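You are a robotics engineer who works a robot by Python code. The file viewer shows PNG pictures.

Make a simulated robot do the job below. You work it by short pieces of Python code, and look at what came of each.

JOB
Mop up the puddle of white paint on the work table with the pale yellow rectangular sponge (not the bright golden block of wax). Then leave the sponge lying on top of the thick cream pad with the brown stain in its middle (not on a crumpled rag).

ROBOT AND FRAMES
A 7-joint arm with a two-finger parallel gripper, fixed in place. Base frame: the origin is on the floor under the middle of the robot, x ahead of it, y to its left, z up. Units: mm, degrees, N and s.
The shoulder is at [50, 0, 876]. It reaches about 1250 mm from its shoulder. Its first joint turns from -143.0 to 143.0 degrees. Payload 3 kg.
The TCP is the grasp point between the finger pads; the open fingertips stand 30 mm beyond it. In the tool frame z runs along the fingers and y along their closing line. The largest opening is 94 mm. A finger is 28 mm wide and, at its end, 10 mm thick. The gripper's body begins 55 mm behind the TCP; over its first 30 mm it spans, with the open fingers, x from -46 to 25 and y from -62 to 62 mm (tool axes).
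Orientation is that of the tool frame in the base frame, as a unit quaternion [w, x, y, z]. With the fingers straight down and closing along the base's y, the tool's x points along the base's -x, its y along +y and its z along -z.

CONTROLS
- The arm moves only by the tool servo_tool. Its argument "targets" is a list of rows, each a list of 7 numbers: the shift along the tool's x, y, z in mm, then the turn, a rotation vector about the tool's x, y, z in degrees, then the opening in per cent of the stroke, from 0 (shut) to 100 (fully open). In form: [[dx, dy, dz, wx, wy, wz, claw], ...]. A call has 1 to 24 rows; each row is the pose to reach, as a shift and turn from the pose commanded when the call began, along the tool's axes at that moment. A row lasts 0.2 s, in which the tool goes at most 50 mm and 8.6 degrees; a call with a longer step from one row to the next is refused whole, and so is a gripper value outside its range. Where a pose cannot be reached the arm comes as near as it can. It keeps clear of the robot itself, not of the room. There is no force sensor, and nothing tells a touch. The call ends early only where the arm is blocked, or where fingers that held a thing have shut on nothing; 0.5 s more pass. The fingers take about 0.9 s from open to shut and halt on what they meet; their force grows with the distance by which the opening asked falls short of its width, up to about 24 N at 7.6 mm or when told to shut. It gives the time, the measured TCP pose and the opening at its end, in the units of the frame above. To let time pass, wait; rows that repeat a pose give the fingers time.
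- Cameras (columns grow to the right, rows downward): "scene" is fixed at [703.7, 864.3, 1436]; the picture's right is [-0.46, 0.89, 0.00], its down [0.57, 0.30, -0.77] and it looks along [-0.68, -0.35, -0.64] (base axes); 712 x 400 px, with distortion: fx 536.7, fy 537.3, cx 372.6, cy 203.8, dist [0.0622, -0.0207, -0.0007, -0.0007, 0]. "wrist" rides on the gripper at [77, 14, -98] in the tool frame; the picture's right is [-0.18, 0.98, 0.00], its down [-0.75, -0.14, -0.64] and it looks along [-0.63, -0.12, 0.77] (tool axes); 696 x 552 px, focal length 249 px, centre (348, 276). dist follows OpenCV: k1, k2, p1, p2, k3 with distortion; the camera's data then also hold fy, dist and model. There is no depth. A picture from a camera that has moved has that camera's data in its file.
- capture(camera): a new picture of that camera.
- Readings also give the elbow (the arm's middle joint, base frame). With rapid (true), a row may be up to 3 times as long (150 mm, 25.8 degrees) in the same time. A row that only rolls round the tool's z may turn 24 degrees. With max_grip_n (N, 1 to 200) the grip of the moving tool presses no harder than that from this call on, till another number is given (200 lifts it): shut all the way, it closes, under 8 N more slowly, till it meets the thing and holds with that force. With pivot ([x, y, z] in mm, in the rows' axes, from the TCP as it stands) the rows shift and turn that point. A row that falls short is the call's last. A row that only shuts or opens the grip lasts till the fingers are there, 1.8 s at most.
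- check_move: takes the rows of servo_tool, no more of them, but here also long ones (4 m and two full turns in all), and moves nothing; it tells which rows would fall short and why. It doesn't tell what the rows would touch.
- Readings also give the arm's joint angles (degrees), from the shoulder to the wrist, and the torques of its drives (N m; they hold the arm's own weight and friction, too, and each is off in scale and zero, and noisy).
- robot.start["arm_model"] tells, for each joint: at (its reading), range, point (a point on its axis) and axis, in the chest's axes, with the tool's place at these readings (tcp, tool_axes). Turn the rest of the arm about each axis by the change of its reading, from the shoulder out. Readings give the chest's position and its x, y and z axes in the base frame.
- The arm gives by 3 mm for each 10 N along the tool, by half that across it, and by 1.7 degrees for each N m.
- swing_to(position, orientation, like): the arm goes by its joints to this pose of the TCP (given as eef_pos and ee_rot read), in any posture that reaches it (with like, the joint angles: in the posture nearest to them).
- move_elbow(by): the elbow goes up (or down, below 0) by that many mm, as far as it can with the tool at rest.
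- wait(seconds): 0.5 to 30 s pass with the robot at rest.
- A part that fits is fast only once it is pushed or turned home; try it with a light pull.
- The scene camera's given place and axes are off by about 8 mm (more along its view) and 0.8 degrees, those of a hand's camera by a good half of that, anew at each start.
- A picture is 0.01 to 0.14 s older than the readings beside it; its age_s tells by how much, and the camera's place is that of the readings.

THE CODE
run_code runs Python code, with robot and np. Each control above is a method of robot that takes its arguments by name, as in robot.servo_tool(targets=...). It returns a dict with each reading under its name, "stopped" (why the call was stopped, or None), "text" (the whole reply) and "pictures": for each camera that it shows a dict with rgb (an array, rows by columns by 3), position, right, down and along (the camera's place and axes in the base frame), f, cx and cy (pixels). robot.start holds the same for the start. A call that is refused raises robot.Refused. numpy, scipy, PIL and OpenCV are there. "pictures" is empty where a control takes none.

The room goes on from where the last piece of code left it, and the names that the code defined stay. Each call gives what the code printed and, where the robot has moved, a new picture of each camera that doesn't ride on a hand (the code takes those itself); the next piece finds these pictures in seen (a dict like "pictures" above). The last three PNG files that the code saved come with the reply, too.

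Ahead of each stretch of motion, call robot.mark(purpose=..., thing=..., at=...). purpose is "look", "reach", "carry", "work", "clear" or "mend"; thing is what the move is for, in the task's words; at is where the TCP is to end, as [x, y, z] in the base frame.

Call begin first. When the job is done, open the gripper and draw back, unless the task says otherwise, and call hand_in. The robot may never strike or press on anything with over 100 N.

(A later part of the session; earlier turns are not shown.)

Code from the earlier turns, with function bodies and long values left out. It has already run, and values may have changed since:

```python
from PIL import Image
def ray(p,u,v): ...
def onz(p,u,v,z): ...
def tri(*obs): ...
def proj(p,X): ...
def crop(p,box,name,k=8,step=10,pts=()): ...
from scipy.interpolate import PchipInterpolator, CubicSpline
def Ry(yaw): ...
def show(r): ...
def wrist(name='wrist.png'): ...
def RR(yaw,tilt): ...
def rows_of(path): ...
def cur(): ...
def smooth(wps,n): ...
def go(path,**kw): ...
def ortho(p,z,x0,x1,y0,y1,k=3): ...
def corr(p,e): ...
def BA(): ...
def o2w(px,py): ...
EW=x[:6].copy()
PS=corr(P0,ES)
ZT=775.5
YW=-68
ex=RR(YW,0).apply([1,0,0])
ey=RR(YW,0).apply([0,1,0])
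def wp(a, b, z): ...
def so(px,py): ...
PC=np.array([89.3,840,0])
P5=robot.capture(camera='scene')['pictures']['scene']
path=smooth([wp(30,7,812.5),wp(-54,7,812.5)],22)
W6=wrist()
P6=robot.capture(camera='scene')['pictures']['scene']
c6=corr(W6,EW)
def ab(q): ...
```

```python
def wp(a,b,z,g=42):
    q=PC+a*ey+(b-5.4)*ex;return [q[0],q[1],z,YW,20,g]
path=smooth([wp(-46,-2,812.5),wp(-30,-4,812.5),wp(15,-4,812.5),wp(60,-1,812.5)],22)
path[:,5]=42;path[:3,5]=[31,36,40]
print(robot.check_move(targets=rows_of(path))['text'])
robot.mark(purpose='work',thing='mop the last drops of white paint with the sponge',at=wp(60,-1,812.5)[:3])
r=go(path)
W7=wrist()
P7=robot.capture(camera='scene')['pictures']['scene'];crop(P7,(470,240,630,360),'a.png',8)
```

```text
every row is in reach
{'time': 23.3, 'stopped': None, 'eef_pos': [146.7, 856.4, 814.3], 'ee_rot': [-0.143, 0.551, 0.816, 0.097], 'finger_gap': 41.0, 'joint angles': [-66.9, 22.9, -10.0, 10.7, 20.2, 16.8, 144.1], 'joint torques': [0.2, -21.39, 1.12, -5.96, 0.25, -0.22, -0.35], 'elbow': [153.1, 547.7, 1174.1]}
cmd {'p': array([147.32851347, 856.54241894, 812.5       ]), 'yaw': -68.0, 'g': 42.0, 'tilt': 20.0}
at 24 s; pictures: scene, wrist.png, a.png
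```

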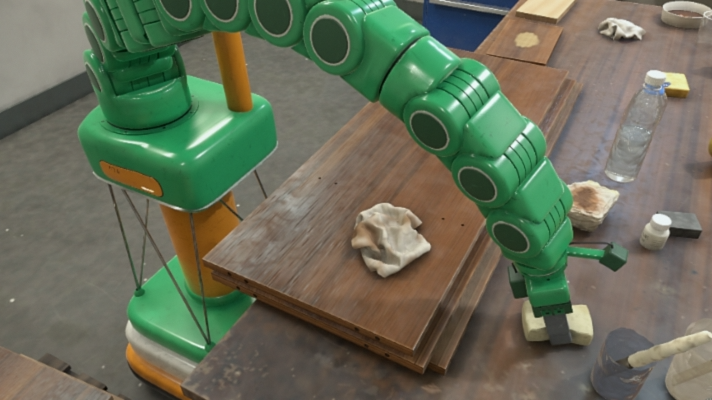

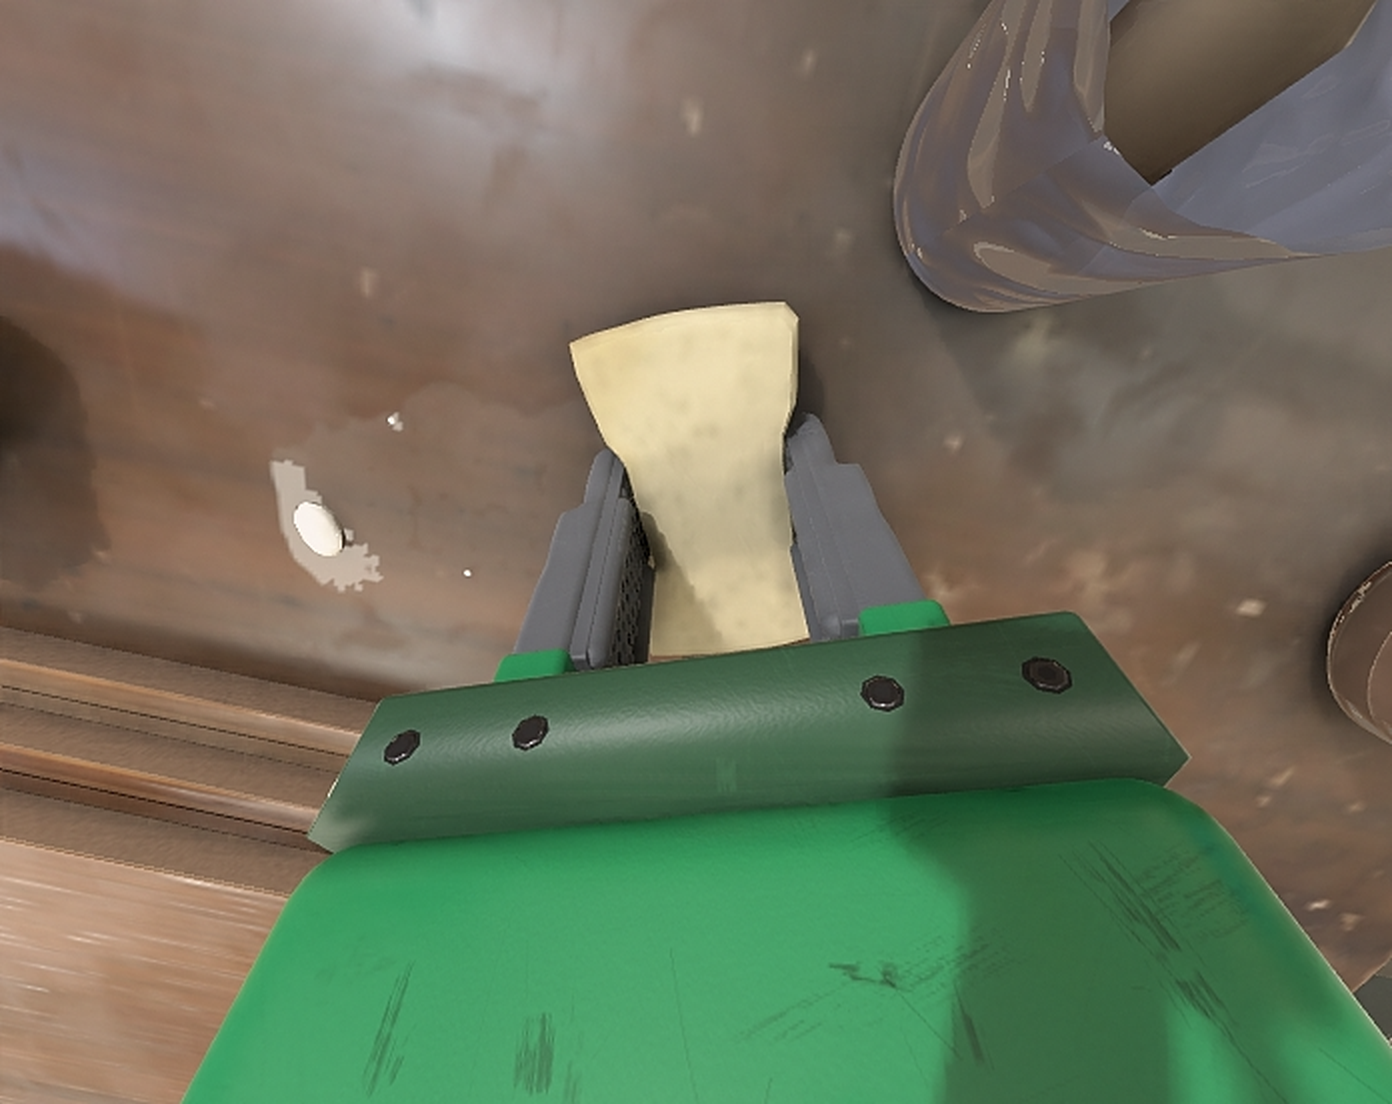

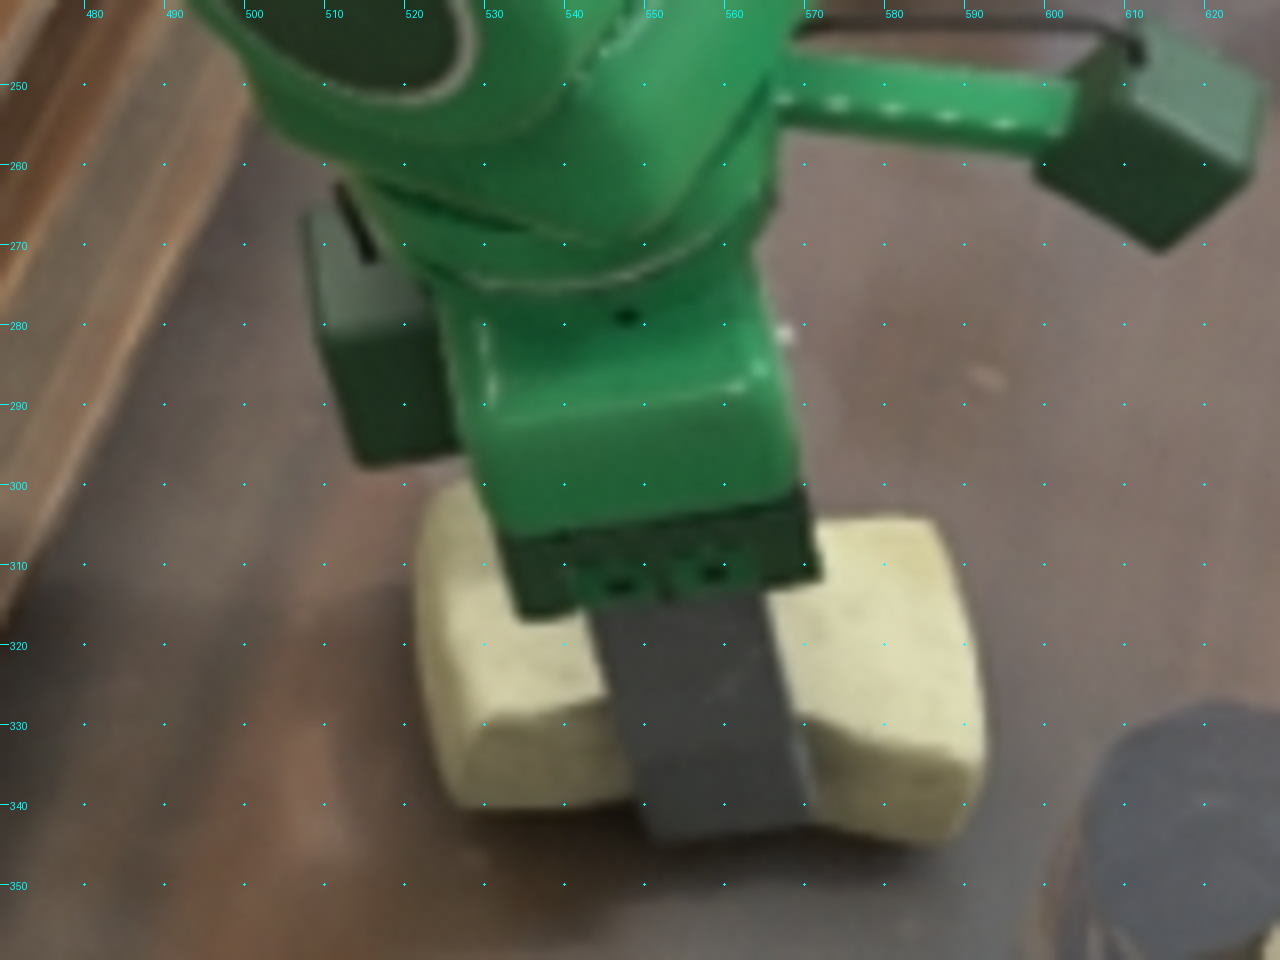

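```python
c7=corr(W7,EW)
for u,v in [(318,529),(272,462),(300,560),(340,590),(380,575),(393,421),(467,573)]:
    q=onz(c7,u/2-.5,v/2-.5,ZT);print(q.round(0),ab(q))
print('pad base',[onz(c6,u/2,v/2,ZT).round(0) for u,v in[(300,222),(312,320),(308,430),(205,495)]])
print('board',[onz(c7,u/2,v/2,z).round(0) for u,v in[(0,626),(378,702)] for z in(775.5,791.5)])
PS2=dict(PS);PS2['position']=PS['position']+[-1.5,-5.5,0]
ims=[]
for z in (815,825,835):
    ims.append(np.vstack([ortho(PS2,z,-200,-50,780,920,3),ortho(c6,z,-200,-50,780,920,3)]))
Image.fromarray(np.hstack(ims)).save('b.png')
Image.fromarray(ortho(c7,ZT,-100,180,720,920,4)).save('a.png')
```

```text
[ 15. 818. 776.] [-77.   7.]
[  1. 838. 776.] [-82.  31.]
[  8. 804. 776.] [-89.  -2.]
[ 21. 796. 776.] [-80. -16.]
[ 36. 805. 776.] [-62. -12.]
[ 42. 860. 776.] [-37.  37.]
[ 67. 813. 776.] [-31. -16.]
pad base [array([-91., 874., 776.]), array([-89., 850., 776.]), array([-93., 816., 776.]), array([-130.,  787.,  776.])]
board [array([-115.,  747.,  776.]), array([-88., 763., 792.]), array([ 34., 749., 776.]), array([ 45., 764., 792.])]
at 24 s; pictures: b.png, a.png
```

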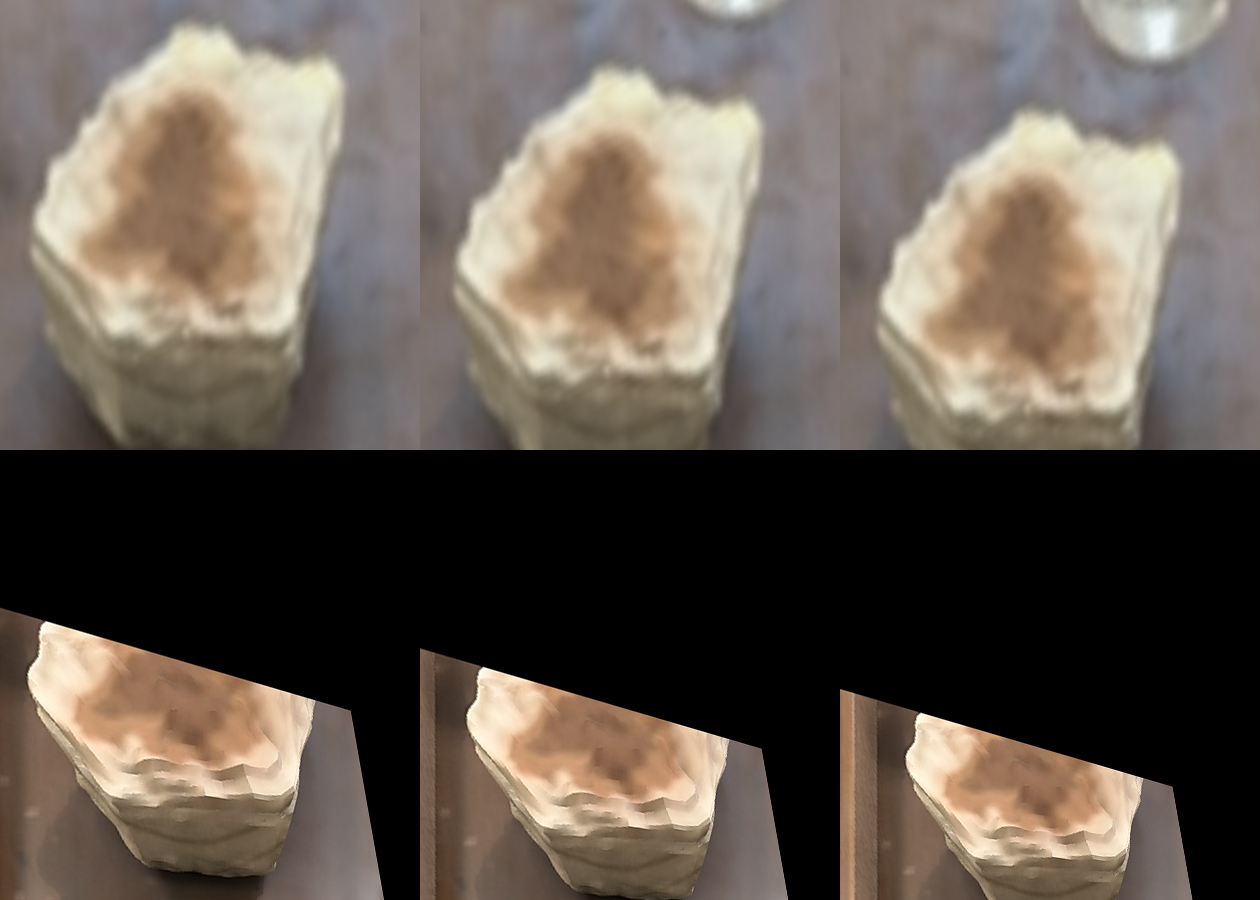

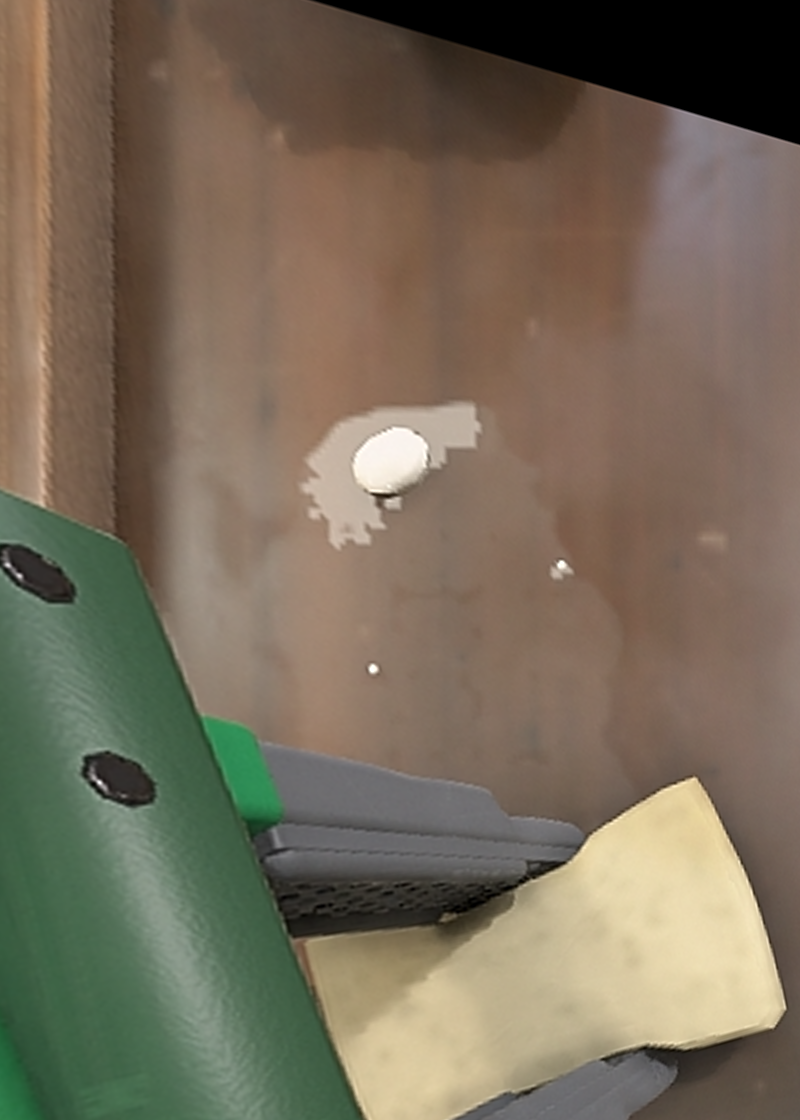

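```python
path=smooth([wp(52,0,830),wp(-10,5,840),wp(-73,11,830),wp(-81,11,812.3)],11)
print(robot.check_move(targets=rows_of(path))['text'])
robot.mark(purpose='work',thing='mop the leftover blob of white paint with the sponge',at=wp(-81,11,812.3)[:3])
r=go(path)
W8=wrist()
P8=robot.capture(camera='scene')['pictures']['scene'];crop(P8,(470,230,630,360),'a.png',8)
```

```text
every row is in reach
{'time': 26.0, 'stopped': None, 'eef_pos': [9.9, 814.1, 815.1], 'ee_rot': [-0.142, 0.551, 0.816, 0.098], 'finger_gap': 41.0, 'joint angles': [-73.8, 19.9, -13.8, 15.2, 27.7, 13.2, 149.5], 'joint torques': [-1.19, -19.28, 2.04, -5.75, 0.32, 0.27, -0.29], 'elbow': [43.8, 523.8, 1207.3]}
cmd {'p': array([ 12.10031086, 814.84909552, 812.3       ]), 'yaw': -68.0, 'g': 42.0, 'tilt': 20.0}
at 26 s; pictures: scene, wrist.png, a.png
```

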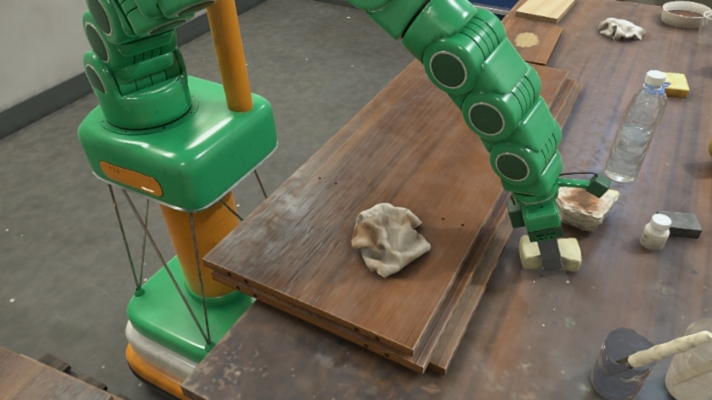

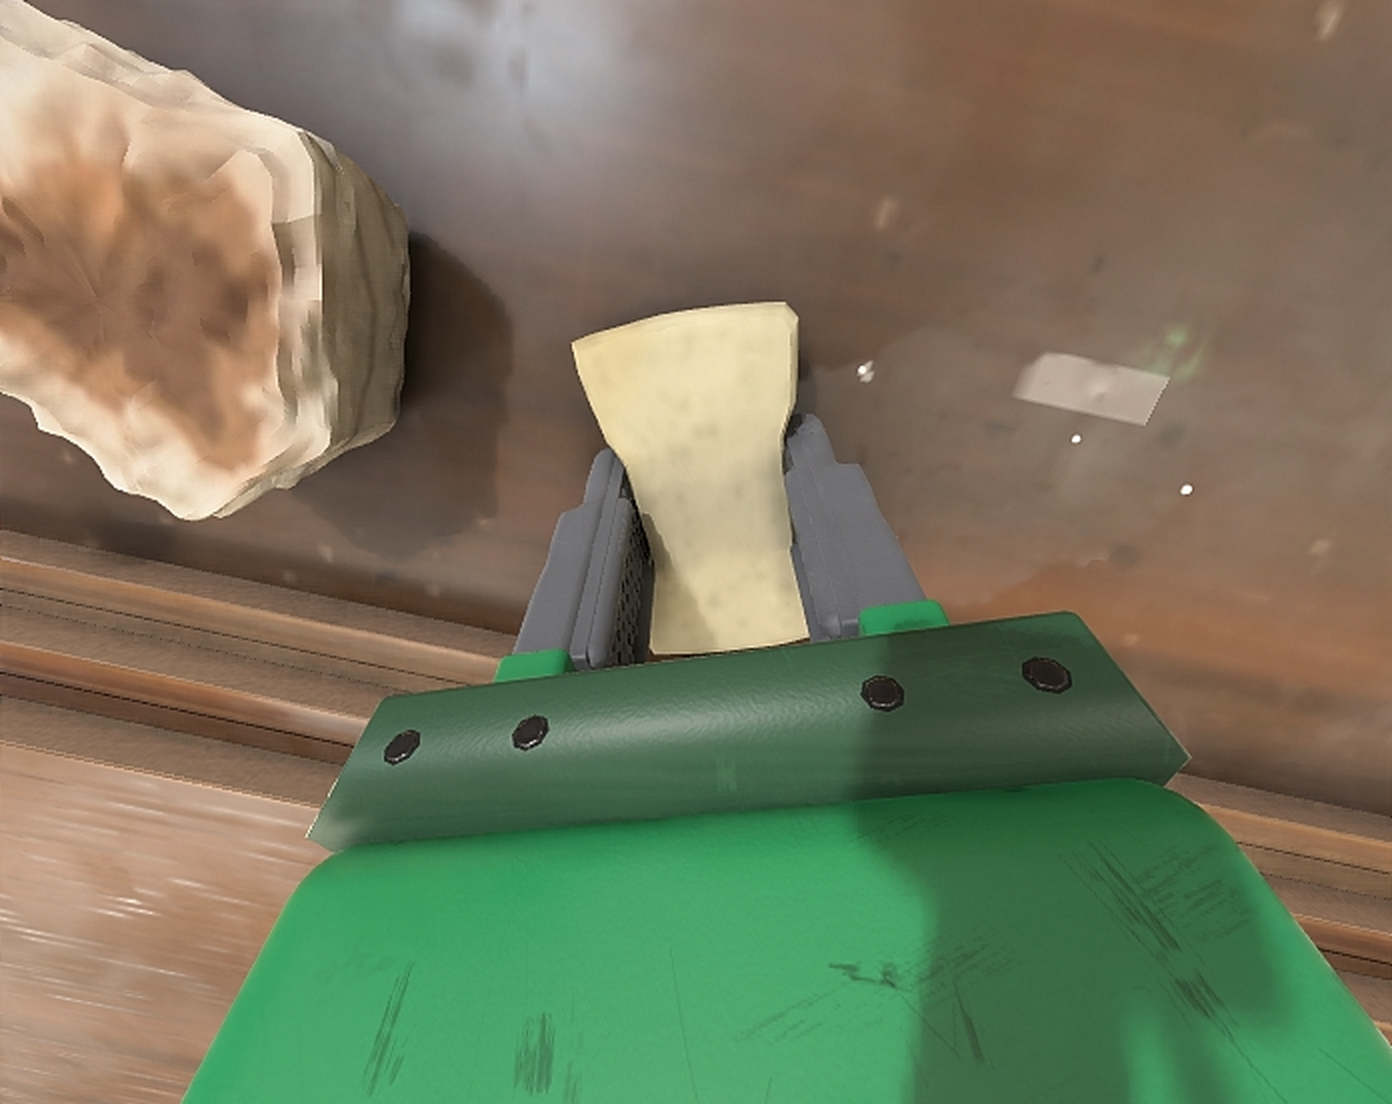

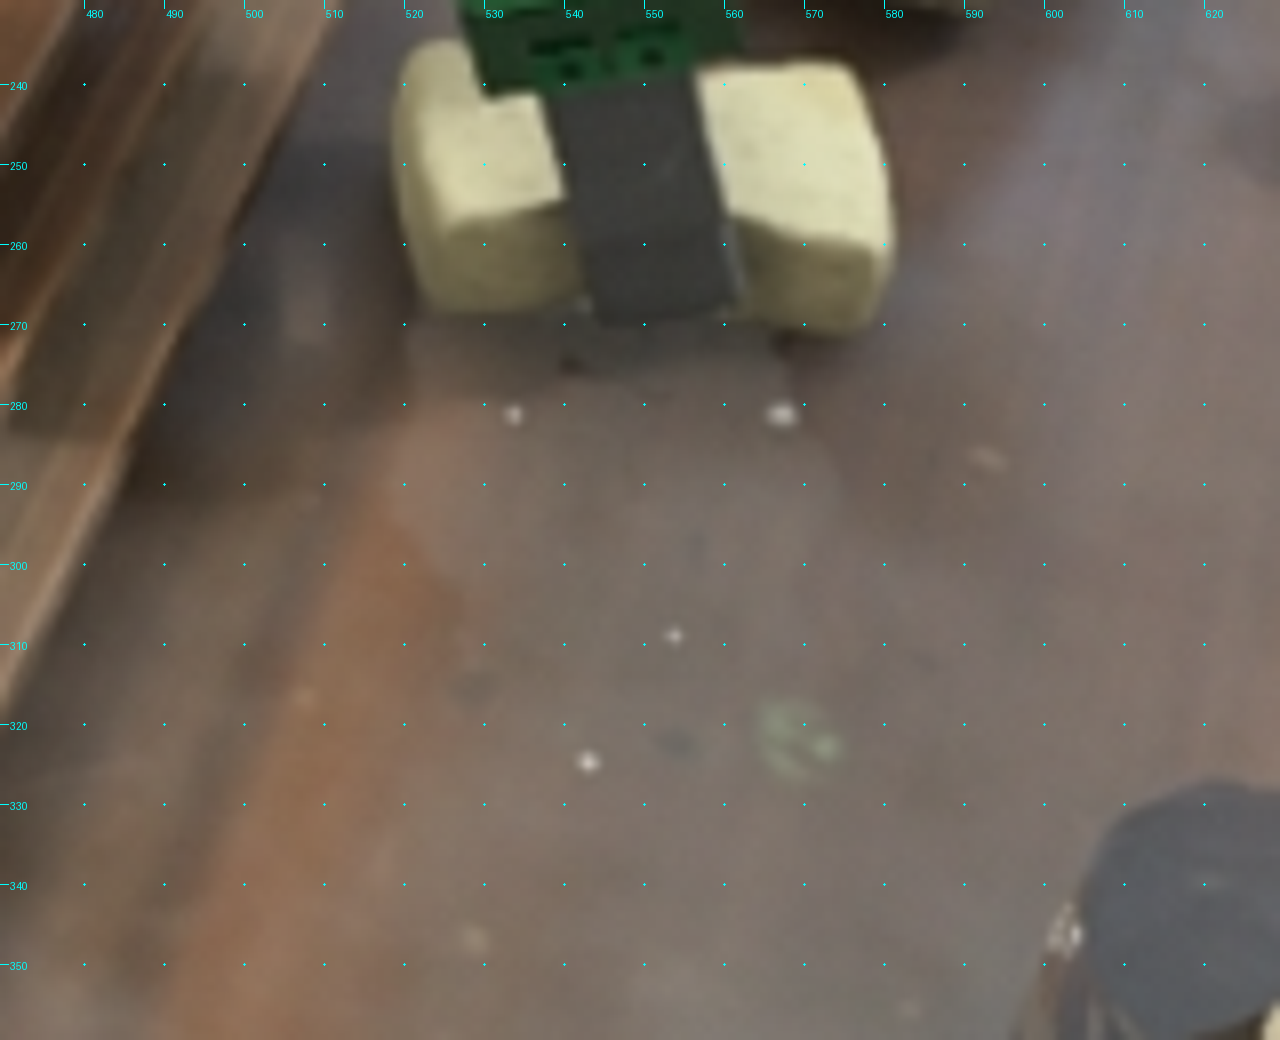

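```python
path=smooth([wp(-37,8,812.0),wp(15,0,812.2),wp(60,-3,812.3)],24)
print(robot.check_move(targets=rows_of(path))['text'])
robot.mark(purpose='work',thing='mop the last specks of white paint with the sponge',at=wp(60,-3,812.3)[:3])
r=go(path)
W9=wrist()
c8=corr(W8,EW)
ims=[]
for z in (808,814,820):
    ims.append(np.vstack([ortho(PS2,z,-210,-60,780,920,3),ortho(c8,z,-210,-60,780,920,3)]))
Image.fromarray(np.hstack(ims)).save('b.png')
```

```text
every row is in reach
{'time': 31.4, 'stopped': None, 'eef_pos': [147.3, 854.0, 814.2], 'ee_rot': [-0.143, 0.551, 0.816, 0.098], 'finger_gap': 41.0, 'joint angles': [-66.5, 22.8, -10.3, 11.0, 20.8, 16.6, 143.8], 'joint torques': [0.14, -19.96, 1.08, -4.69, 0.25, 0.17, -0.24], 'elbow': [154.7, 546.5, 1173.6]}
cmd {'p': array([148.07772666, 854.68805123, 812.3       ]), 'yaw': -68.0, 'g': 42.0, 'tilt': 20.0}
at 31 s; pictures: scene, wrist.png, b.png
```

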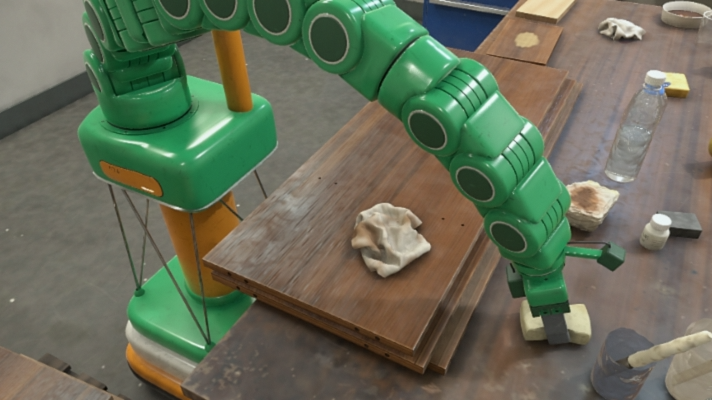

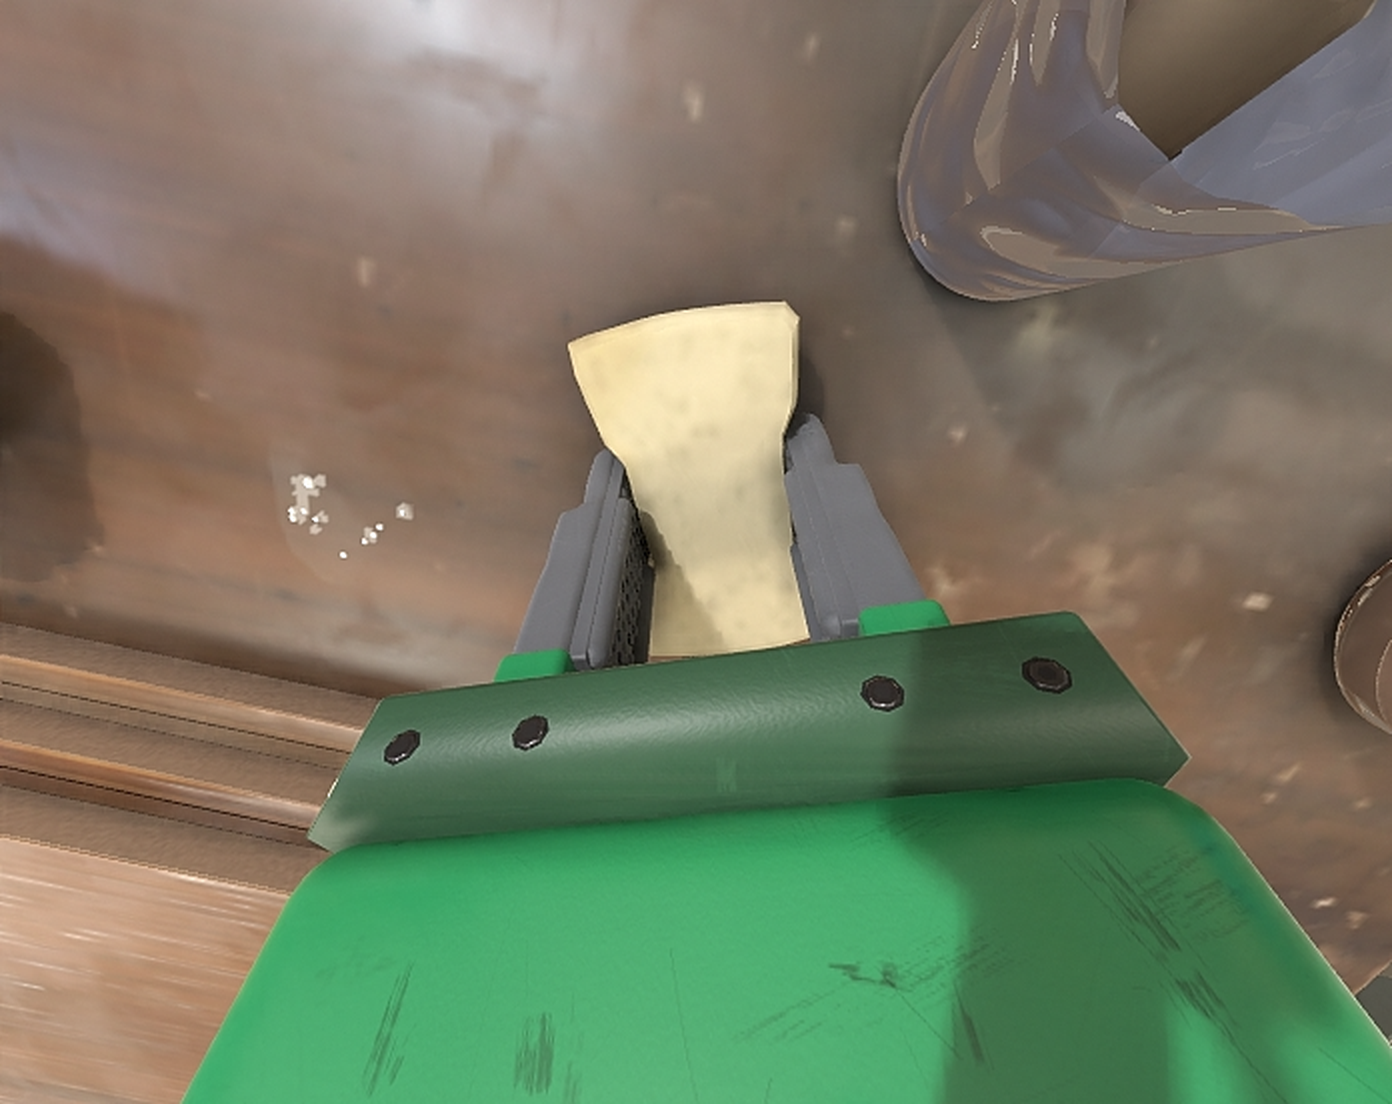

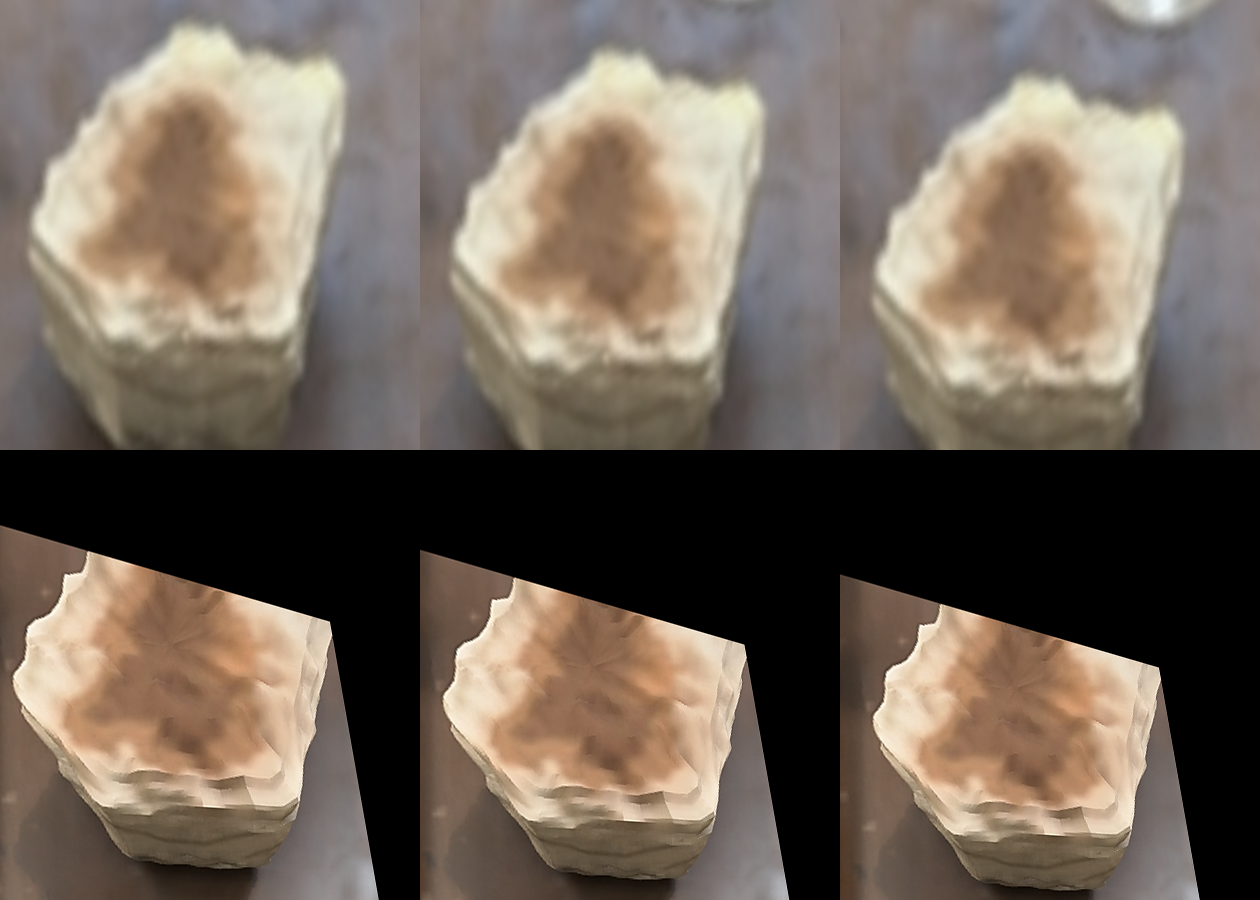

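```python
c9=corr(W9,EW)
print([ab(onz(c9,u/2,v/2,ZT)) for u,v in[(292,515),(307,482),(343,554),(404,511)]])
aa=PchipInterpolator([0,1,3,6,9,16,22,24],[60,56,33,-8,-34,-76,-109,-114])(np.arange(1,25))
path=np.array([wp(a,np.interp(-a,[-60,30,114],[-3,7,20]),811.8) for a in aa])
print(robot.check_move(targets=rows_of(path))['text'])
robot.mark(purpose='work',thing='mop the last droplets of white paint with the sponge',at=list(path[-1,:3]))
r=go(path)
W10=wrist()
P10=robot.capture(camera='scene')['pictures']['scene'];crop(P10,(470,220,630,360),'a.png',8)
c10=corr(W10,EW)
ims=[]
for z in (808,814,820):
    ims.append(np.vstack([ortho(c6,z,-210,-60,780,920,3),ortho(c10,z,-210,-60,780,920,3)]))
Image.fromarray(np.hstack(ims)).save('b.png')
```

```text
[array([-85.,  10.]), array([-74.,  20.]), array([-73.,  -6.]), array([-45.,   5.])]
every row is in reach
{'time': 36.7, 'stopped': None, 'eef_pos': [-22.8, 812.0, 813.6], 'ee_rot': [-0.143, 0.551, 0.816, 0.099], 'finger_gap': 41.0, 'joint angles': [-74.7, 19.9, -15.2, 15.1, 28.0, 13.1, 153.0], 'joint torques': [-0.77, -17.11, 1.92, -4.99, 0.36, 0.36, -0.22], 'elbow': [19.6, 523.9, 1204.3]}
cmd {'p': array([-21.86821568, 810.83173263, 811.8       ]), 'yaw': -68.0, 'g': 42.0, 'tilt': 20.0}
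at 37 s; pictures: scene, wrist.png, a.png, b.png
```

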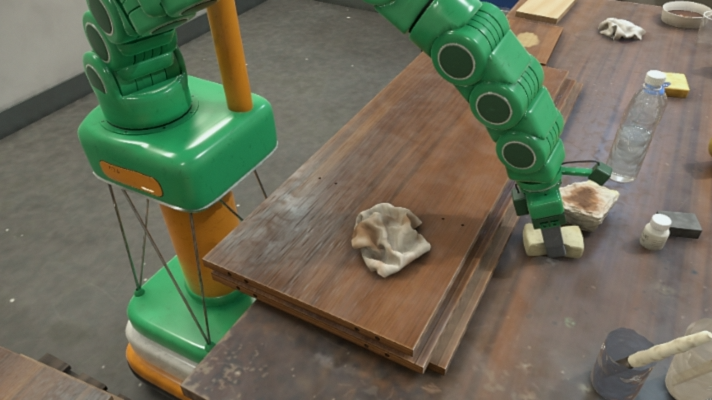

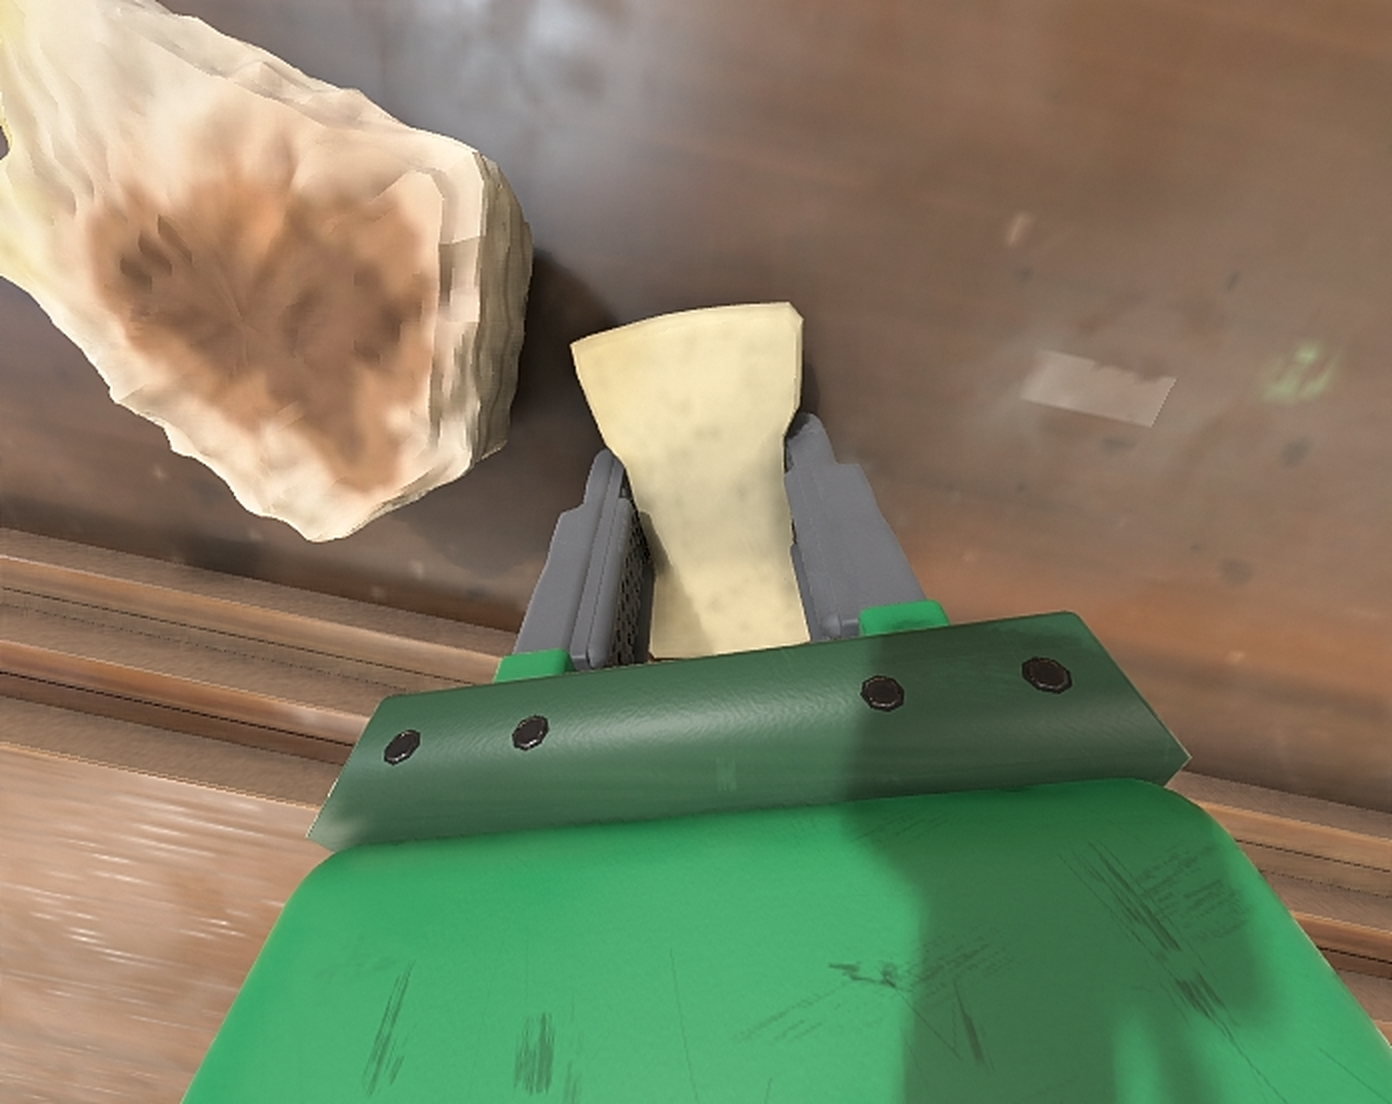

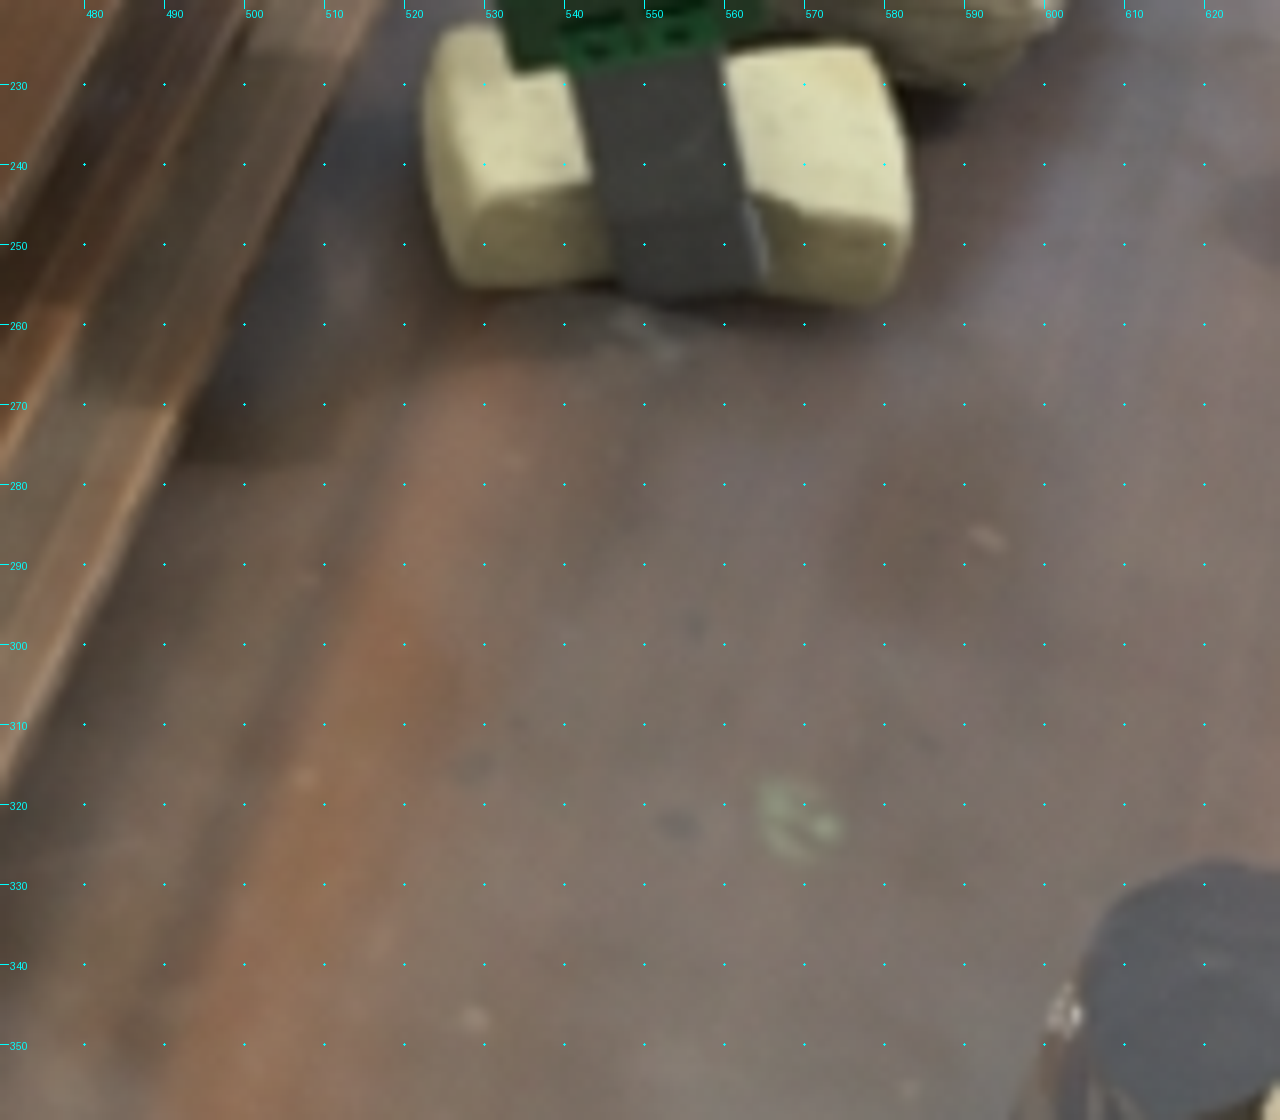

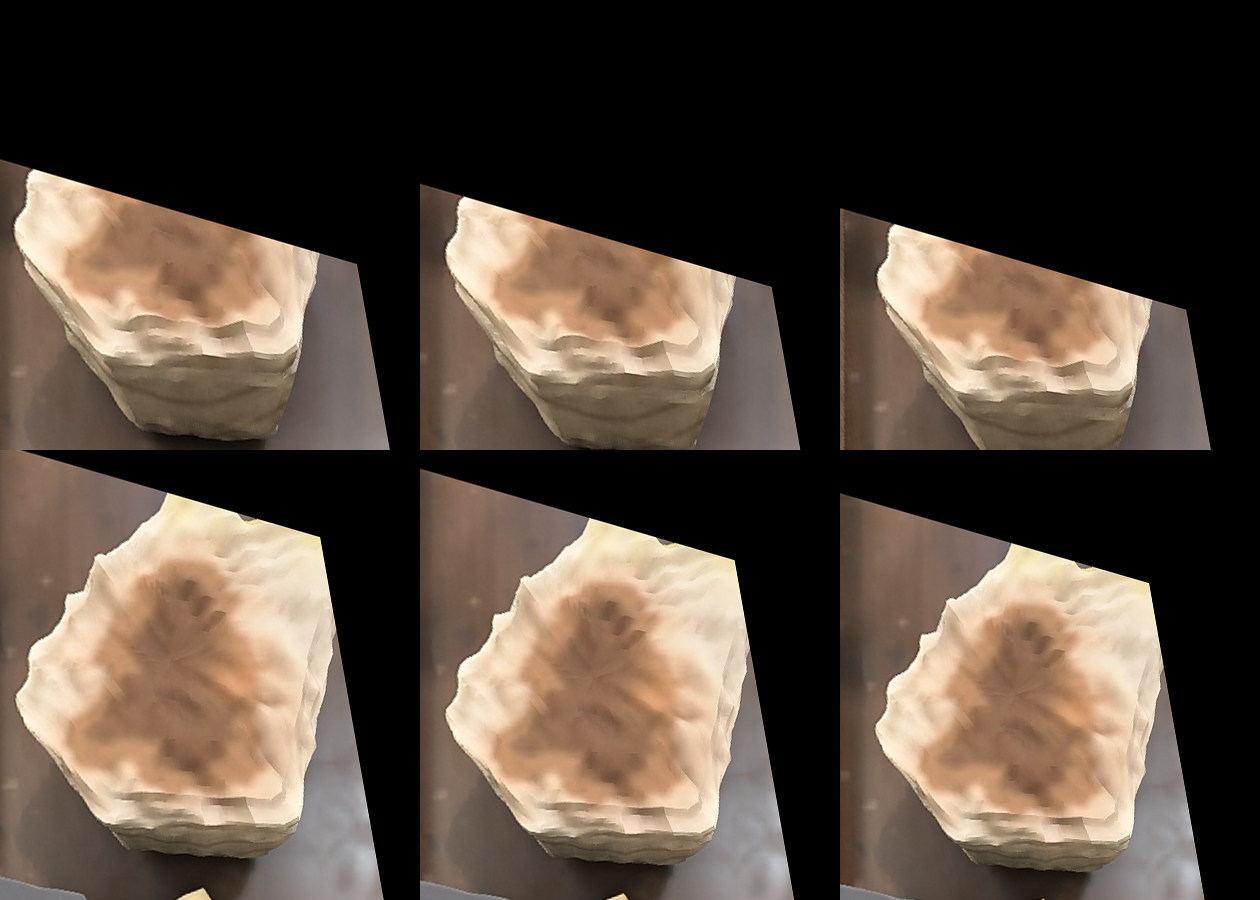

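```python
def patch(c,z,x,y,h=12):
    a=ortho(c,z,x-h,x+h,y-h,y+h,2).astype('f4');return None if (a.sum(2)==0).any() else a.mean(2).ravel()
for x_,y_ in [(-95,830),(-95,860),(-105,845),(-110,815),(-125,810),(-125,840),(-125,865),(-145,830),(-145,855),(-160,840),(-160,865)]:
    out=[]
    for ca,cb in((c6,c10),(c8,c10),(PS2,c10)):
        best=(-1,0)
        for z in range(800,836):
            a=patch(ca,z,x_,y_);b=patch(cb,z,x_,y_)
            if a is None or b is None: continue
            best=max(best,(round(float(np.corrcoef(a,b)[0,1]),3),z))
        out.append(best)
    print(x_,y_,out)
print('bottle',onz(PS2,620,181,ZT),onz(PS2,656,76,990))
for Y in(-68,-64,-60):
    print(Y,robot.check_move(targets=rows_of([[-25,815,870,-67,20,42],[-80,830,892,Y,20,42],[-126,838,880,Y,20,42],[-126,838,857,Y,20,42],[-112,812,960,Y,20,42]]))['text'])
```

```text
-95 830 [(0.906, 823), (0.99, 831), (0.94, 830)]
-95 860 [(0.923, 822), (0.988, 831), (0.963, 828)]
-105 845 [(0.92, 821), (0.967, 830), (0.867, 828)]
-110 815 [(0.976, 821), (0.993, 830), (0.973, 826)]
-125 810 [(0.894, 813), (0.955, 832), (0.852, 818)]
-125 840 [(-0.017, 801), (0.93, 828), (0.952, 835)]
-125 865 [(0.727, 802), (0.879, 822), (0.942, 830)]
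-145 830 [(-1, 0), (0.881, 815), (0.926, 822)]
-145 855 [(-1, 0), (0.877, 810), (0.929, 829)]
-160 840 [(-1, 0), (0.286, 802), (0.895, 818)]
-160 865 [(-1, 0), (-1, 0), (0.802, 804)]
bottle [-269.82522462  892.53156343  775.5       ] [-288.34030318  888.56428683  990.        ]
-68 every row is in reach
-64 every row is in reach
-60 every row is in reach
at 37 s; pictures: scene
```

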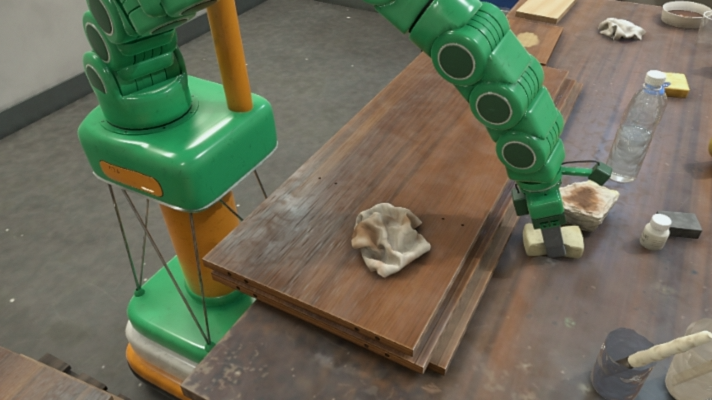

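```python
path=smooth([[-24,814,864,-67.5,20,42],[-60,824,897,-66,20,42],[-116,838,896,-64,20,42]],10)
robot.mark(purpose='carry',thing='sponge onto the thick cream pad with the brown stain',at=[-118,838,864])
r=go(path)
W11=wrist();c11=corr(W11,EW)
P11=robot.capture(camera='scene')['pictures']['scene'];crop(P11,(490,130,670,330),'a.png',6)
```

```text
{'time': 39.5, 'stopped': None, 'eef_pos': [-117.0, 841.2, 897.9], 'ee_rot': [-0.147, 0.521, 0.836, 0.092], 'finger_gap': 40.8, 'joint angles': [-76.1, 20.6, -16.8, 9.6, 21.0, 18.9, 164.4], 'joint torques': [-0.64, -23.66, 3.98, -7.59, 0.22, -0.52, -0.31], 'elbow': [-24.5, 522.9, 1224.8]}
cmd {'p': array([-116.,  838.,  896.]), 'yaw': -64.0, 'g': 42.0, 'tilt': 20.0}
at 39 s; pictures: scene, wrist.png, a.png
```

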